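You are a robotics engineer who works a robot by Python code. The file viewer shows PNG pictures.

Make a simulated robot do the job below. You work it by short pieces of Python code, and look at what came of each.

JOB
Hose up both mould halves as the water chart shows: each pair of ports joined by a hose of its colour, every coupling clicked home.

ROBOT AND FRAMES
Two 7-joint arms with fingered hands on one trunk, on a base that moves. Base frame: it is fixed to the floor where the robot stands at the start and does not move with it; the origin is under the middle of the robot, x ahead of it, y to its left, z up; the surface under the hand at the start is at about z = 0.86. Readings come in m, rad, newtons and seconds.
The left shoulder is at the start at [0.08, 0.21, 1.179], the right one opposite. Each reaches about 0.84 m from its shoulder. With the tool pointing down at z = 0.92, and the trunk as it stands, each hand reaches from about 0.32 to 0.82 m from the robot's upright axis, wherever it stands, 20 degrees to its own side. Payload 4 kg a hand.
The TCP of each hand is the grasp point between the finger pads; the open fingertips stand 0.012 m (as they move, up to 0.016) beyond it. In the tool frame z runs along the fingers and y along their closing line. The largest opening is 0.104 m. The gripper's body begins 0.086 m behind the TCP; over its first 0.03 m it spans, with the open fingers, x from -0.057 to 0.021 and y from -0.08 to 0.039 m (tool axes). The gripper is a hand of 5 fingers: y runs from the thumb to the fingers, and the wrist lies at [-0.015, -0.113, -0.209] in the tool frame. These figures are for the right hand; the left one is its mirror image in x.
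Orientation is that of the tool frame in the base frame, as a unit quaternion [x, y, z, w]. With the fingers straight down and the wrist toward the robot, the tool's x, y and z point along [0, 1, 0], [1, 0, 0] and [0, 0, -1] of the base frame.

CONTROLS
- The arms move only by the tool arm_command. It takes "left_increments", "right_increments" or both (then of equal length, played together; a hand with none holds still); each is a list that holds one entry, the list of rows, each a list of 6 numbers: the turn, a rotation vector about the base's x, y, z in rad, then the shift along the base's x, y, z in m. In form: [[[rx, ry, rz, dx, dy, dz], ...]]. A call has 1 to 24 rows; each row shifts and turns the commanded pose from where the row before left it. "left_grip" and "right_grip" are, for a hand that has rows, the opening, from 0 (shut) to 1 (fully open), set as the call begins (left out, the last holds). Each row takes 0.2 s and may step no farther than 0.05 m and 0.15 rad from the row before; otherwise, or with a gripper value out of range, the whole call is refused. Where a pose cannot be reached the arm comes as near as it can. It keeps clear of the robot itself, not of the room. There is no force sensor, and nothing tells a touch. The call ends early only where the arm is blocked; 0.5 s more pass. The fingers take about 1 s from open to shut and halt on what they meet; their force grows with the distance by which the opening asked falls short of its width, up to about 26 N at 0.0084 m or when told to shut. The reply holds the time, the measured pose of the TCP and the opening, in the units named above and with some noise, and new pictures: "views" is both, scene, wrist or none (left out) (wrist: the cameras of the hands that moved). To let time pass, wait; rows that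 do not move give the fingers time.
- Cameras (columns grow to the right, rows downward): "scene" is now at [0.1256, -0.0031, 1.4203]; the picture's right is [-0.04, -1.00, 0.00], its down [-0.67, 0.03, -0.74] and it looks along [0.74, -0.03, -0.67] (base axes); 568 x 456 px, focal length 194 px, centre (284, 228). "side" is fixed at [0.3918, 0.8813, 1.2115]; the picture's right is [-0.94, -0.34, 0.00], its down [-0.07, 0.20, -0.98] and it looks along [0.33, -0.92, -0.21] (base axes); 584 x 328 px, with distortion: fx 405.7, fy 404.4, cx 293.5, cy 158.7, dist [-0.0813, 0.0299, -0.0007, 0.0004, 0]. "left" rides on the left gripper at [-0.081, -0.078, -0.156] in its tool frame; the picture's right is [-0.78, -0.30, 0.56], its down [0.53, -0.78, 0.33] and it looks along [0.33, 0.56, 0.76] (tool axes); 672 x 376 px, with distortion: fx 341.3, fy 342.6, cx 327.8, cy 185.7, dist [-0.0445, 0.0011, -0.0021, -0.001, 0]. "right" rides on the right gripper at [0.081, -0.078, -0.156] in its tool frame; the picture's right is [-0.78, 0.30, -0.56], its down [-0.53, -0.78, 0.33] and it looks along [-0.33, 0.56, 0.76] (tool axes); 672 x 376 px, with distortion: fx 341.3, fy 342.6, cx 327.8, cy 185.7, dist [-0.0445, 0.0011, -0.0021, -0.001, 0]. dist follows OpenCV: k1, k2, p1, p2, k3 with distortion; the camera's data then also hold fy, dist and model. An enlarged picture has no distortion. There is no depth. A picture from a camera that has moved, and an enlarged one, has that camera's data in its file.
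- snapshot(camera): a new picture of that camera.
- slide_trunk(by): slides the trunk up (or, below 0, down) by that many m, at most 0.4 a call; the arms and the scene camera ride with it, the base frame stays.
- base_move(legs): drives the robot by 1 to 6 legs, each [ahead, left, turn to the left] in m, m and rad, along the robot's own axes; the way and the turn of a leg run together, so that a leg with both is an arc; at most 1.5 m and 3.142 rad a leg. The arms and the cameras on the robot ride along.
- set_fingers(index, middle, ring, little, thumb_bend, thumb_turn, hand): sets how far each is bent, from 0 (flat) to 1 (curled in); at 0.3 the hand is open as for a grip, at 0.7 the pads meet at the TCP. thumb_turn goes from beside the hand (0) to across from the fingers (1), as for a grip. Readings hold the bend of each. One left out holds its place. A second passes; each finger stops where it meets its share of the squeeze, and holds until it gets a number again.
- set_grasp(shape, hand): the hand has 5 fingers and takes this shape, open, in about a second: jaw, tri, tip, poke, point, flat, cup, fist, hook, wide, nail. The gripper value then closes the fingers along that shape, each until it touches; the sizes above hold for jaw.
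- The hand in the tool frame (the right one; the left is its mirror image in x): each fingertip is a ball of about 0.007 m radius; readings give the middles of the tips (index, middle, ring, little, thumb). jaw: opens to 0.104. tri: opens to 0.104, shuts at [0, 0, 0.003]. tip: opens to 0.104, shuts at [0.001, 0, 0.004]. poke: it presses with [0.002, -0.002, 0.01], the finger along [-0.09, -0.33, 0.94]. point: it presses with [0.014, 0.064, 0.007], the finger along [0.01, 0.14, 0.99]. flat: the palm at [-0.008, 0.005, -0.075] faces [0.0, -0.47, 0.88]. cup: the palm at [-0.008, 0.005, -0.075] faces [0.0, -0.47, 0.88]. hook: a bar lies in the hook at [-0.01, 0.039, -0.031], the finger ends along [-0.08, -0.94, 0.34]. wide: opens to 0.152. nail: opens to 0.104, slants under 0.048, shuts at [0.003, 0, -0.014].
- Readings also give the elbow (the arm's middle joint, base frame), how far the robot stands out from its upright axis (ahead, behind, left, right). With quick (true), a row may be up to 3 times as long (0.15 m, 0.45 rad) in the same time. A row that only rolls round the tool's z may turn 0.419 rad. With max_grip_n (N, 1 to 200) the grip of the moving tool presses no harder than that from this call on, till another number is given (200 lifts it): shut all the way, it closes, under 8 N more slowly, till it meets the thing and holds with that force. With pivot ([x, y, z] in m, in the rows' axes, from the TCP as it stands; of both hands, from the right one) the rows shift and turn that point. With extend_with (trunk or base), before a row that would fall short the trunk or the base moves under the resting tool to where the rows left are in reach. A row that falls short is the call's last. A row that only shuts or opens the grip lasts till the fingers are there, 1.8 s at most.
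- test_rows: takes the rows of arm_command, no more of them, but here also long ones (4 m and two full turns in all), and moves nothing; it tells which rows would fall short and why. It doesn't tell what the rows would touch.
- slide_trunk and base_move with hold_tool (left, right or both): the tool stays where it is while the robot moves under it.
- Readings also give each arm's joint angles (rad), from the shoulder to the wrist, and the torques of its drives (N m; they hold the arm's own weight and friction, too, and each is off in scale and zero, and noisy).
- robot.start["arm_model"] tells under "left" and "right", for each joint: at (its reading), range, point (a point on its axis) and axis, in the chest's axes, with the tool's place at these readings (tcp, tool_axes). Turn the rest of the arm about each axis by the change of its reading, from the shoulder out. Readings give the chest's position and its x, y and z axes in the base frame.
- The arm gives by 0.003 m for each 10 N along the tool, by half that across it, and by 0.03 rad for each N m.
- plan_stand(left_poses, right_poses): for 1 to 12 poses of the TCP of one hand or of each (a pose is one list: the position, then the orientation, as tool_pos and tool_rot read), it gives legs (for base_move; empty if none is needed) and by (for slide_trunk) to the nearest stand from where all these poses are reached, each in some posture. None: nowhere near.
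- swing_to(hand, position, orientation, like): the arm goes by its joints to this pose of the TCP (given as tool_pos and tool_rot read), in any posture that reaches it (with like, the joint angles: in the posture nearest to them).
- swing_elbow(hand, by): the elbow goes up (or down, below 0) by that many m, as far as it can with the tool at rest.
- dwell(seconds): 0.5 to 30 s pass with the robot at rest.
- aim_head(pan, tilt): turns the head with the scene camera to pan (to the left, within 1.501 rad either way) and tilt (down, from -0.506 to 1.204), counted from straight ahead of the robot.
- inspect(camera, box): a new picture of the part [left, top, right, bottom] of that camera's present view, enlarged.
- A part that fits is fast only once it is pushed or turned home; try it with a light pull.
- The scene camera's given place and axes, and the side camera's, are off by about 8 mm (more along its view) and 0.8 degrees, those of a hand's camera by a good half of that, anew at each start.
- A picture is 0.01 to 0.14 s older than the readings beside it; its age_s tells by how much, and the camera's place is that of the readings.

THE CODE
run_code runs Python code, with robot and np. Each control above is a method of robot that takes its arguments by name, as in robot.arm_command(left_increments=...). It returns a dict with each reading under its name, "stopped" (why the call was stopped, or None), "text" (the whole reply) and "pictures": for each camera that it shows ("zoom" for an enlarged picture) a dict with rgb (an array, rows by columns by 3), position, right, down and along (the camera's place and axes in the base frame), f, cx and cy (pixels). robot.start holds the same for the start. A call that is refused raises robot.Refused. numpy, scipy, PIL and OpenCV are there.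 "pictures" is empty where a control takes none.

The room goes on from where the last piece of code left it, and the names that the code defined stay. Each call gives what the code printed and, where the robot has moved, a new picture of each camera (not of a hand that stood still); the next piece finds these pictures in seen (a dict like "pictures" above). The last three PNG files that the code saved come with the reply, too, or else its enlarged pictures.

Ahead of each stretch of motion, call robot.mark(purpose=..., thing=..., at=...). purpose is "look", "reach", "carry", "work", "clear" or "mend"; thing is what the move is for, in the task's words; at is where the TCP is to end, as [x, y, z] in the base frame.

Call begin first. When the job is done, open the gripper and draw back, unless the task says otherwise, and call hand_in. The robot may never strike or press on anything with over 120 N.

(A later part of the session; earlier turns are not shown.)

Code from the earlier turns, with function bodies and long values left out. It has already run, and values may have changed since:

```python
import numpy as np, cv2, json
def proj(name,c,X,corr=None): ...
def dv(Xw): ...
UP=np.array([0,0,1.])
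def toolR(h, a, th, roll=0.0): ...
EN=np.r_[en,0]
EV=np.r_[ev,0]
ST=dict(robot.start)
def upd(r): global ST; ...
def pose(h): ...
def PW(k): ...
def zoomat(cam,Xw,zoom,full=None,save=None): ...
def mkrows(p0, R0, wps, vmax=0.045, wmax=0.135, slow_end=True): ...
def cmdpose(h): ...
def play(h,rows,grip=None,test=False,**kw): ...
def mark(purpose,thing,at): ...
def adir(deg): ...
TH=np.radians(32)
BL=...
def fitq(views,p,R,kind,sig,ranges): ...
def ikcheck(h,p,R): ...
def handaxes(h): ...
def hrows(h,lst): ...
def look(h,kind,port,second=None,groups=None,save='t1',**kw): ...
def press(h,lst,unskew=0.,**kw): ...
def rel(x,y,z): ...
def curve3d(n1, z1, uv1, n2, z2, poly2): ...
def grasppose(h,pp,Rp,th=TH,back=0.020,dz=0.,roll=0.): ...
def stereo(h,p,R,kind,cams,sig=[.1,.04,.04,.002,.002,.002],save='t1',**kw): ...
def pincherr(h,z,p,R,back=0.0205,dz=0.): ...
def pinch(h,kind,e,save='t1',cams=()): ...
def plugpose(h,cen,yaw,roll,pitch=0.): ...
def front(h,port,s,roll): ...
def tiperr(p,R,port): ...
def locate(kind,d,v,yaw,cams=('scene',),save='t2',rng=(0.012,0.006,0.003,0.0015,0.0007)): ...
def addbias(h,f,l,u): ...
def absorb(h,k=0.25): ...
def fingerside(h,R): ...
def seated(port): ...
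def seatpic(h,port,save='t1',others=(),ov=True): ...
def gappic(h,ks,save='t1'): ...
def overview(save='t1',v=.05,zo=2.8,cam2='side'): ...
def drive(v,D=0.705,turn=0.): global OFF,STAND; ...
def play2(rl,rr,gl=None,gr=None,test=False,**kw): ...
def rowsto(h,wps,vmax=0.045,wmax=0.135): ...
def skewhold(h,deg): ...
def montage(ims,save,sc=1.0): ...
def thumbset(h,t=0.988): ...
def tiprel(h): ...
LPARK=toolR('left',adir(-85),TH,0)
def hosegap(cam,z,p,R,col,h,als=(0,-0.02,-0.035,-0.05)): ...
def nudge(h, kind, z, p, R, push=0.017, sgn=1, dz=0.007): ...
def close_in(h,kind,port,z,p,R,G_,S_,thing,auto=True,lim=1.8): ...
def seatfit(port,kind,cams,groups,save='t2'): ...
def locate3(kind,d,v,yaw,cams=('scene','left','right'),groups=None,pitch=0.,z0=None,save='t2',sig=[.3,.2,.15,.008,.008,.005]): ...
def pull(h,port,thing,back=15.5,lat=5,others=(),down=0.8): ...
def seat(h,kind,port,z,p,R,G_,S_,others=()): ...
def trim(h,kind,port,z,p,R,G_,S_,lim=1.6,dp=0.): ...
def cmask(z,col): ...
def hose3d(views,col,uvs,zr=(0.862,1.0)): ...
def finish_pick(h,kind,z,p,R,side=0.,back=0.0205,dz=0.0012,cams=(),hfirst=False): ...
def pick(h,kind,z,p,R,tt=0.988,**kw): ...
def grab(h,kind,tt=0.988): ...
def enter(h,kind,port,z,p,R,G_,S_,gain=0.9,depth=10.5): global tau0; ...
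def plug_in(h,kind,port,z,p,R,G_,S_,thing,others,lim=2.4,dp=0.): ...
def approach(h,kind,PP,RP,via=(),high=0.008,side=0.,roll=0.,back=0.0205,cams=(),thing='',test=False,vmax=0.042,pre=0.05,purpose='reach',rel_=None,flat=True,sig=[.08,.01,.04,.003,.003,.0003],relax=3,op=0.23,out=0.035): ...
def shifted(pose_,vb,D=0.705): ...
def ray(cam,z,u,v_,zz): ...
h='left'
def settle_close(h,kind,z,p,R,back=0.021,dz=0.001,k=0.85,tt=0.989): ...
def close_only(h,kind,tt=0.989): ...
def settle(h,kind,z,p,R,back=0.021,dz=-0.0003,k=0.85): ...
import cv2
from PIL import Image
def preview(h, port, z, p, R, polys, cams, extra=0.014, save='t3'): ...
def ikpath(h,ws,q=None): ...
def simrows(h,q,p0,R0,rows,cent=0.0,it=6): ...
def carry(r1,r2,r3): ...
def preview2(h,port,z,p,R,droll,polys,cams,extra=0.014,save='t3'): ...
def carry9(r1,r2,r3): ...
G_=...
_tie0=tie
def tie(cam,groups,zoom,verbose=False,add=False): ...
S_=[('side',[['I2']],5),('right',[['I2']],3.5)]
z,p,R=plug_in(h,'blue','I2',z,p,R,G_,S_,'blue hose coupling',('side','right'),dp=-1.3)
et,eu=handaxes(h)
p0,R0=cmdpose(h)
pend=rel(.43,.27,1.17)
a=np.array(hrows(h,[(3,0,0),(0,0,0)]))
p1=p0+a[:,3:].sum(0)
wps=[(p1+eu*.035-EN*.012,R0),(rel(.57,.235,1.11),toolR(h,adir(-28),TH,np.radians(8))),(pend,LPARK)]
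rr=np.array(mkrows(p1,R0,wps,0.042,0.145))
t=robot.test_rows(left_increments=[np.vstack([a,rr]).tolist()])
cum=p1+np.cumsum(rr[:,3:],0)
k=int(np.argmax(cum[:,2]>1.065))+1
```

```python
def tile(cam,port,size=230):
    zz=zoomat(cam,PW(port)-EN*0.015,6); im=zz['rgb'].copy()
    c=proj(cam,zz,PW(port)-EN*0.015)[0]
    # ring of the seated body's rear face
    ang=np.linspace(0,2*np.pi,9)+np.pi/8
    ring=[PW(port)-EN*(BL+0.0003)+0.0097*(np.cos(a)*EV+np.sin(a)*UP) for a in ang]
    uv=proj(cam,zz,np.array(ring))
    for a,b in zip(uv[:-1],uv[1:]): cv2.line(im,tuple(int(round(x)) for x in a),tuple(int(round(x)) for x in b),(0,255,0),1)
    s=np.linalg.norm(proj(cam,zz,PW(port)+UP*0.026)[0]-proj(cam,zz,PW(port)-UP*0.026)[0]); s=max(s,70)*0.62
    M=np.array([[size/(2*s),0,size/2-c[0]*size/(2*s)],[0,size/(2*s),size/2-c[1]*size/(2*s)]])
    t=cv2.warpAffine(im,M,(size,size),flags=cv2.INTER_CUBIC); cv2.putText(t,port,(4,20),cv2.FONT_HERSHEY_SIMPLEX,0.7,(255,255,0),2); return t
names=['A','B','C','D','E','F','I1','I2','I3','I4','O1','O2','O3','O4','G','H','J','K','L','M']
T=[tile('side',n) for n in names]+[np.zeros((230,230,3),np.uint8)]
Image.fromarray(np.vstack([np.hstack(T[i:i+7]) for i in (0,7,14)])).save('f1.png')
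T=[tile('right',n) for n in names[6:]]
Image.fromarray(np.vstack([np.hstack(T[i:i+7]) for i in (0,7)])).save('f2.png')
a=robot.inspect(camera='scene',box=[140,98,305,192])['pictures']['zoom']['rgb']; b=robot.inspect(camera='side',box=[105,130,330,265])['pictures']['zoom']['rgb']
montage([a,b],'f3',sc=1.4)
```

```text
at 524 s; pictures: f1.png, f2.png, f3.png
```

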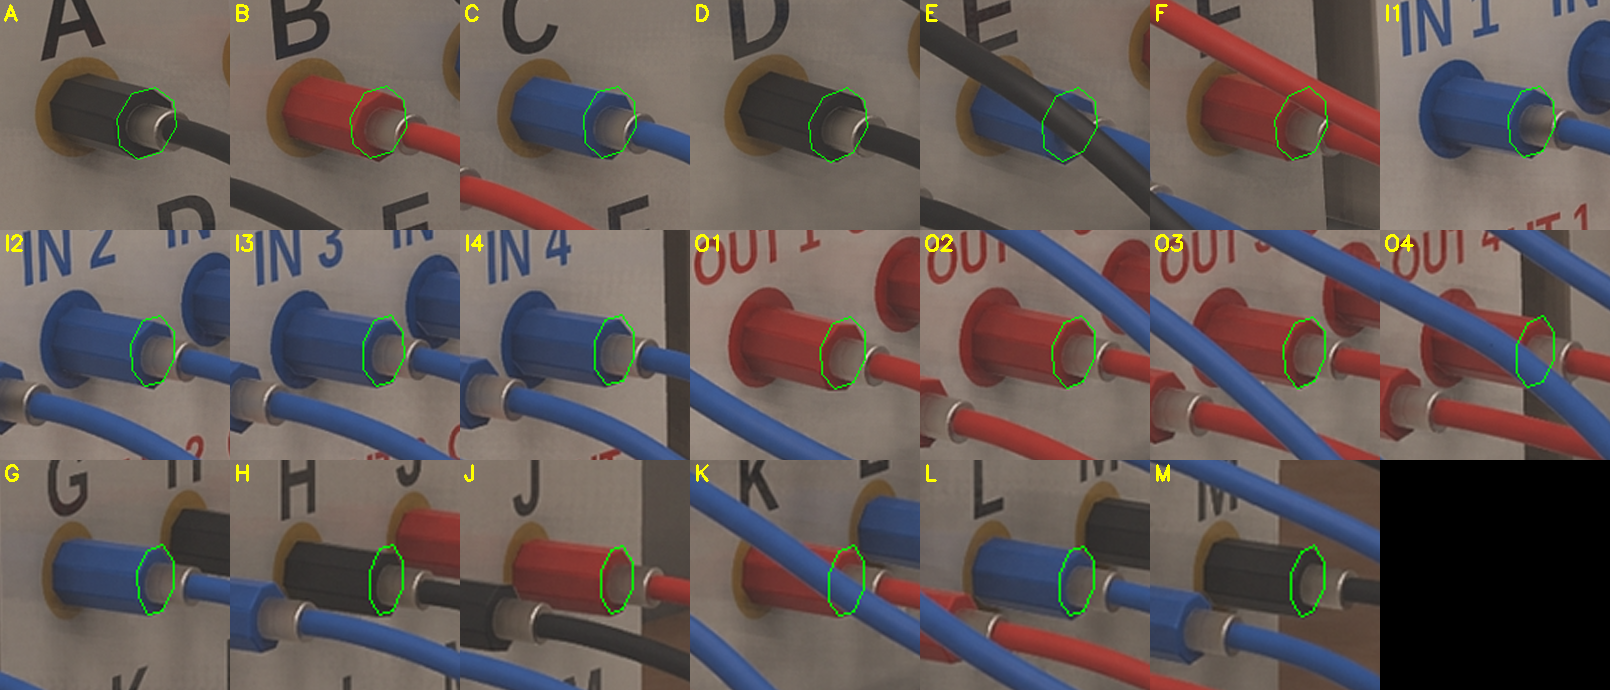

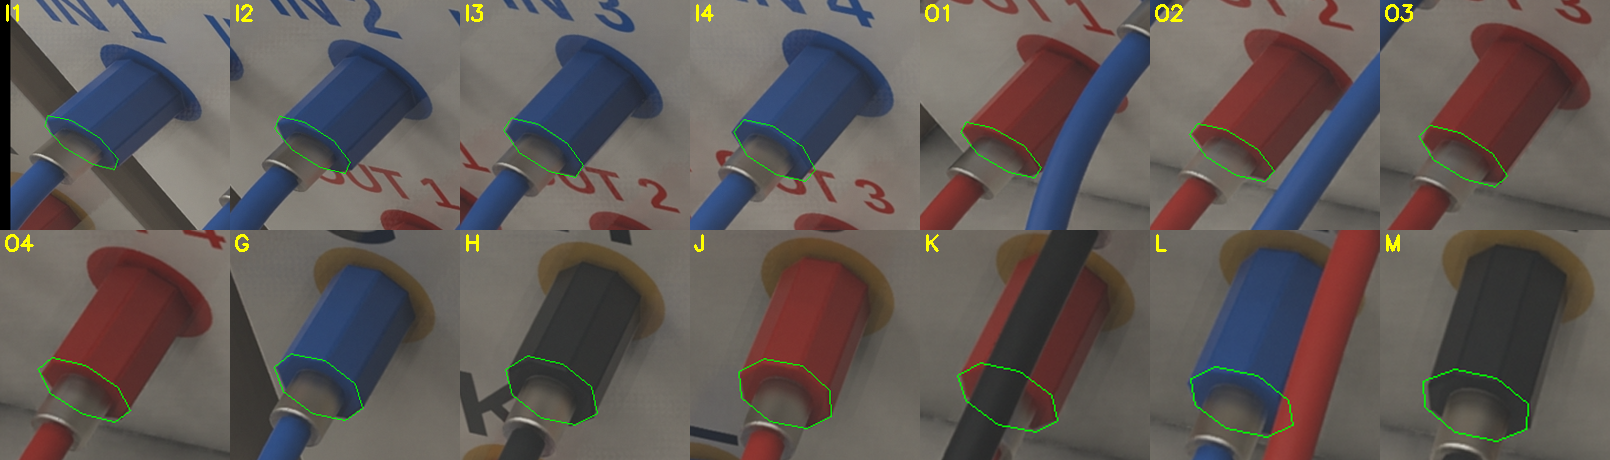

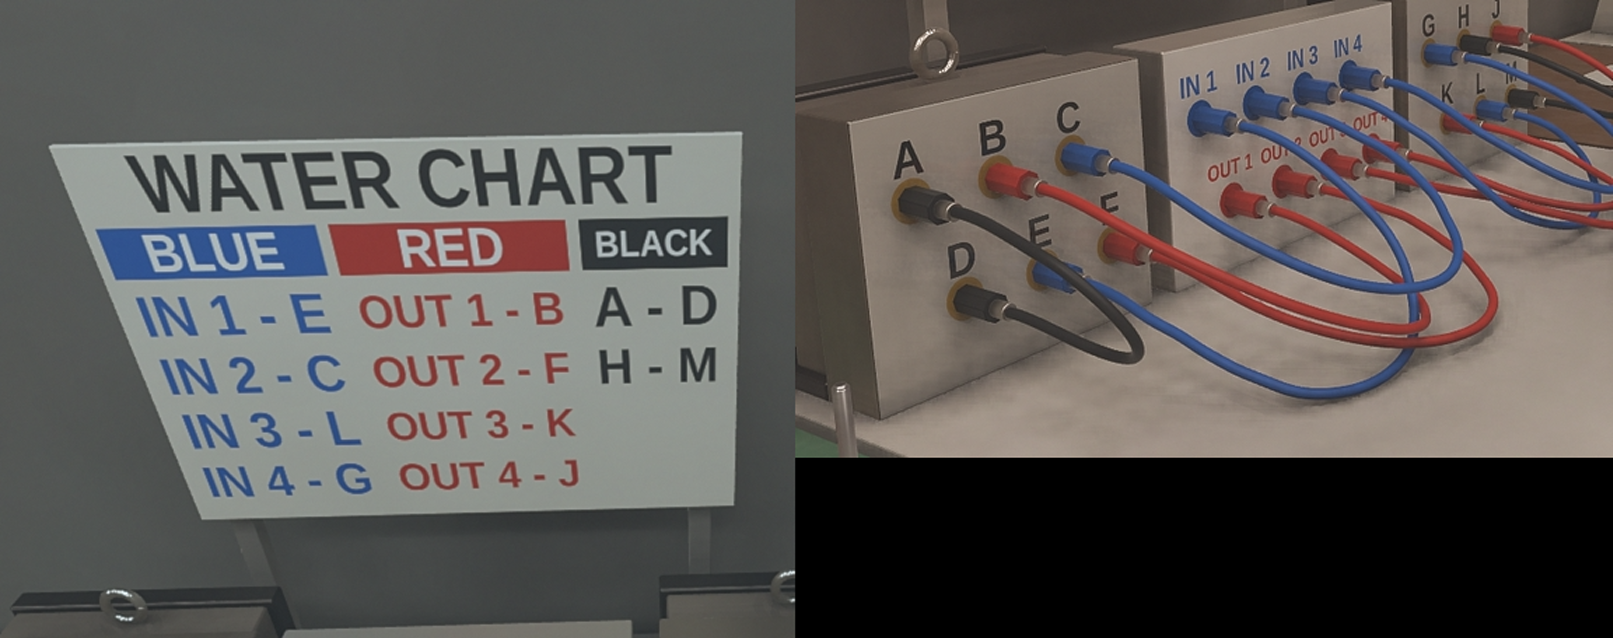

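Request:
hand_in()

```text
Handed in.
```

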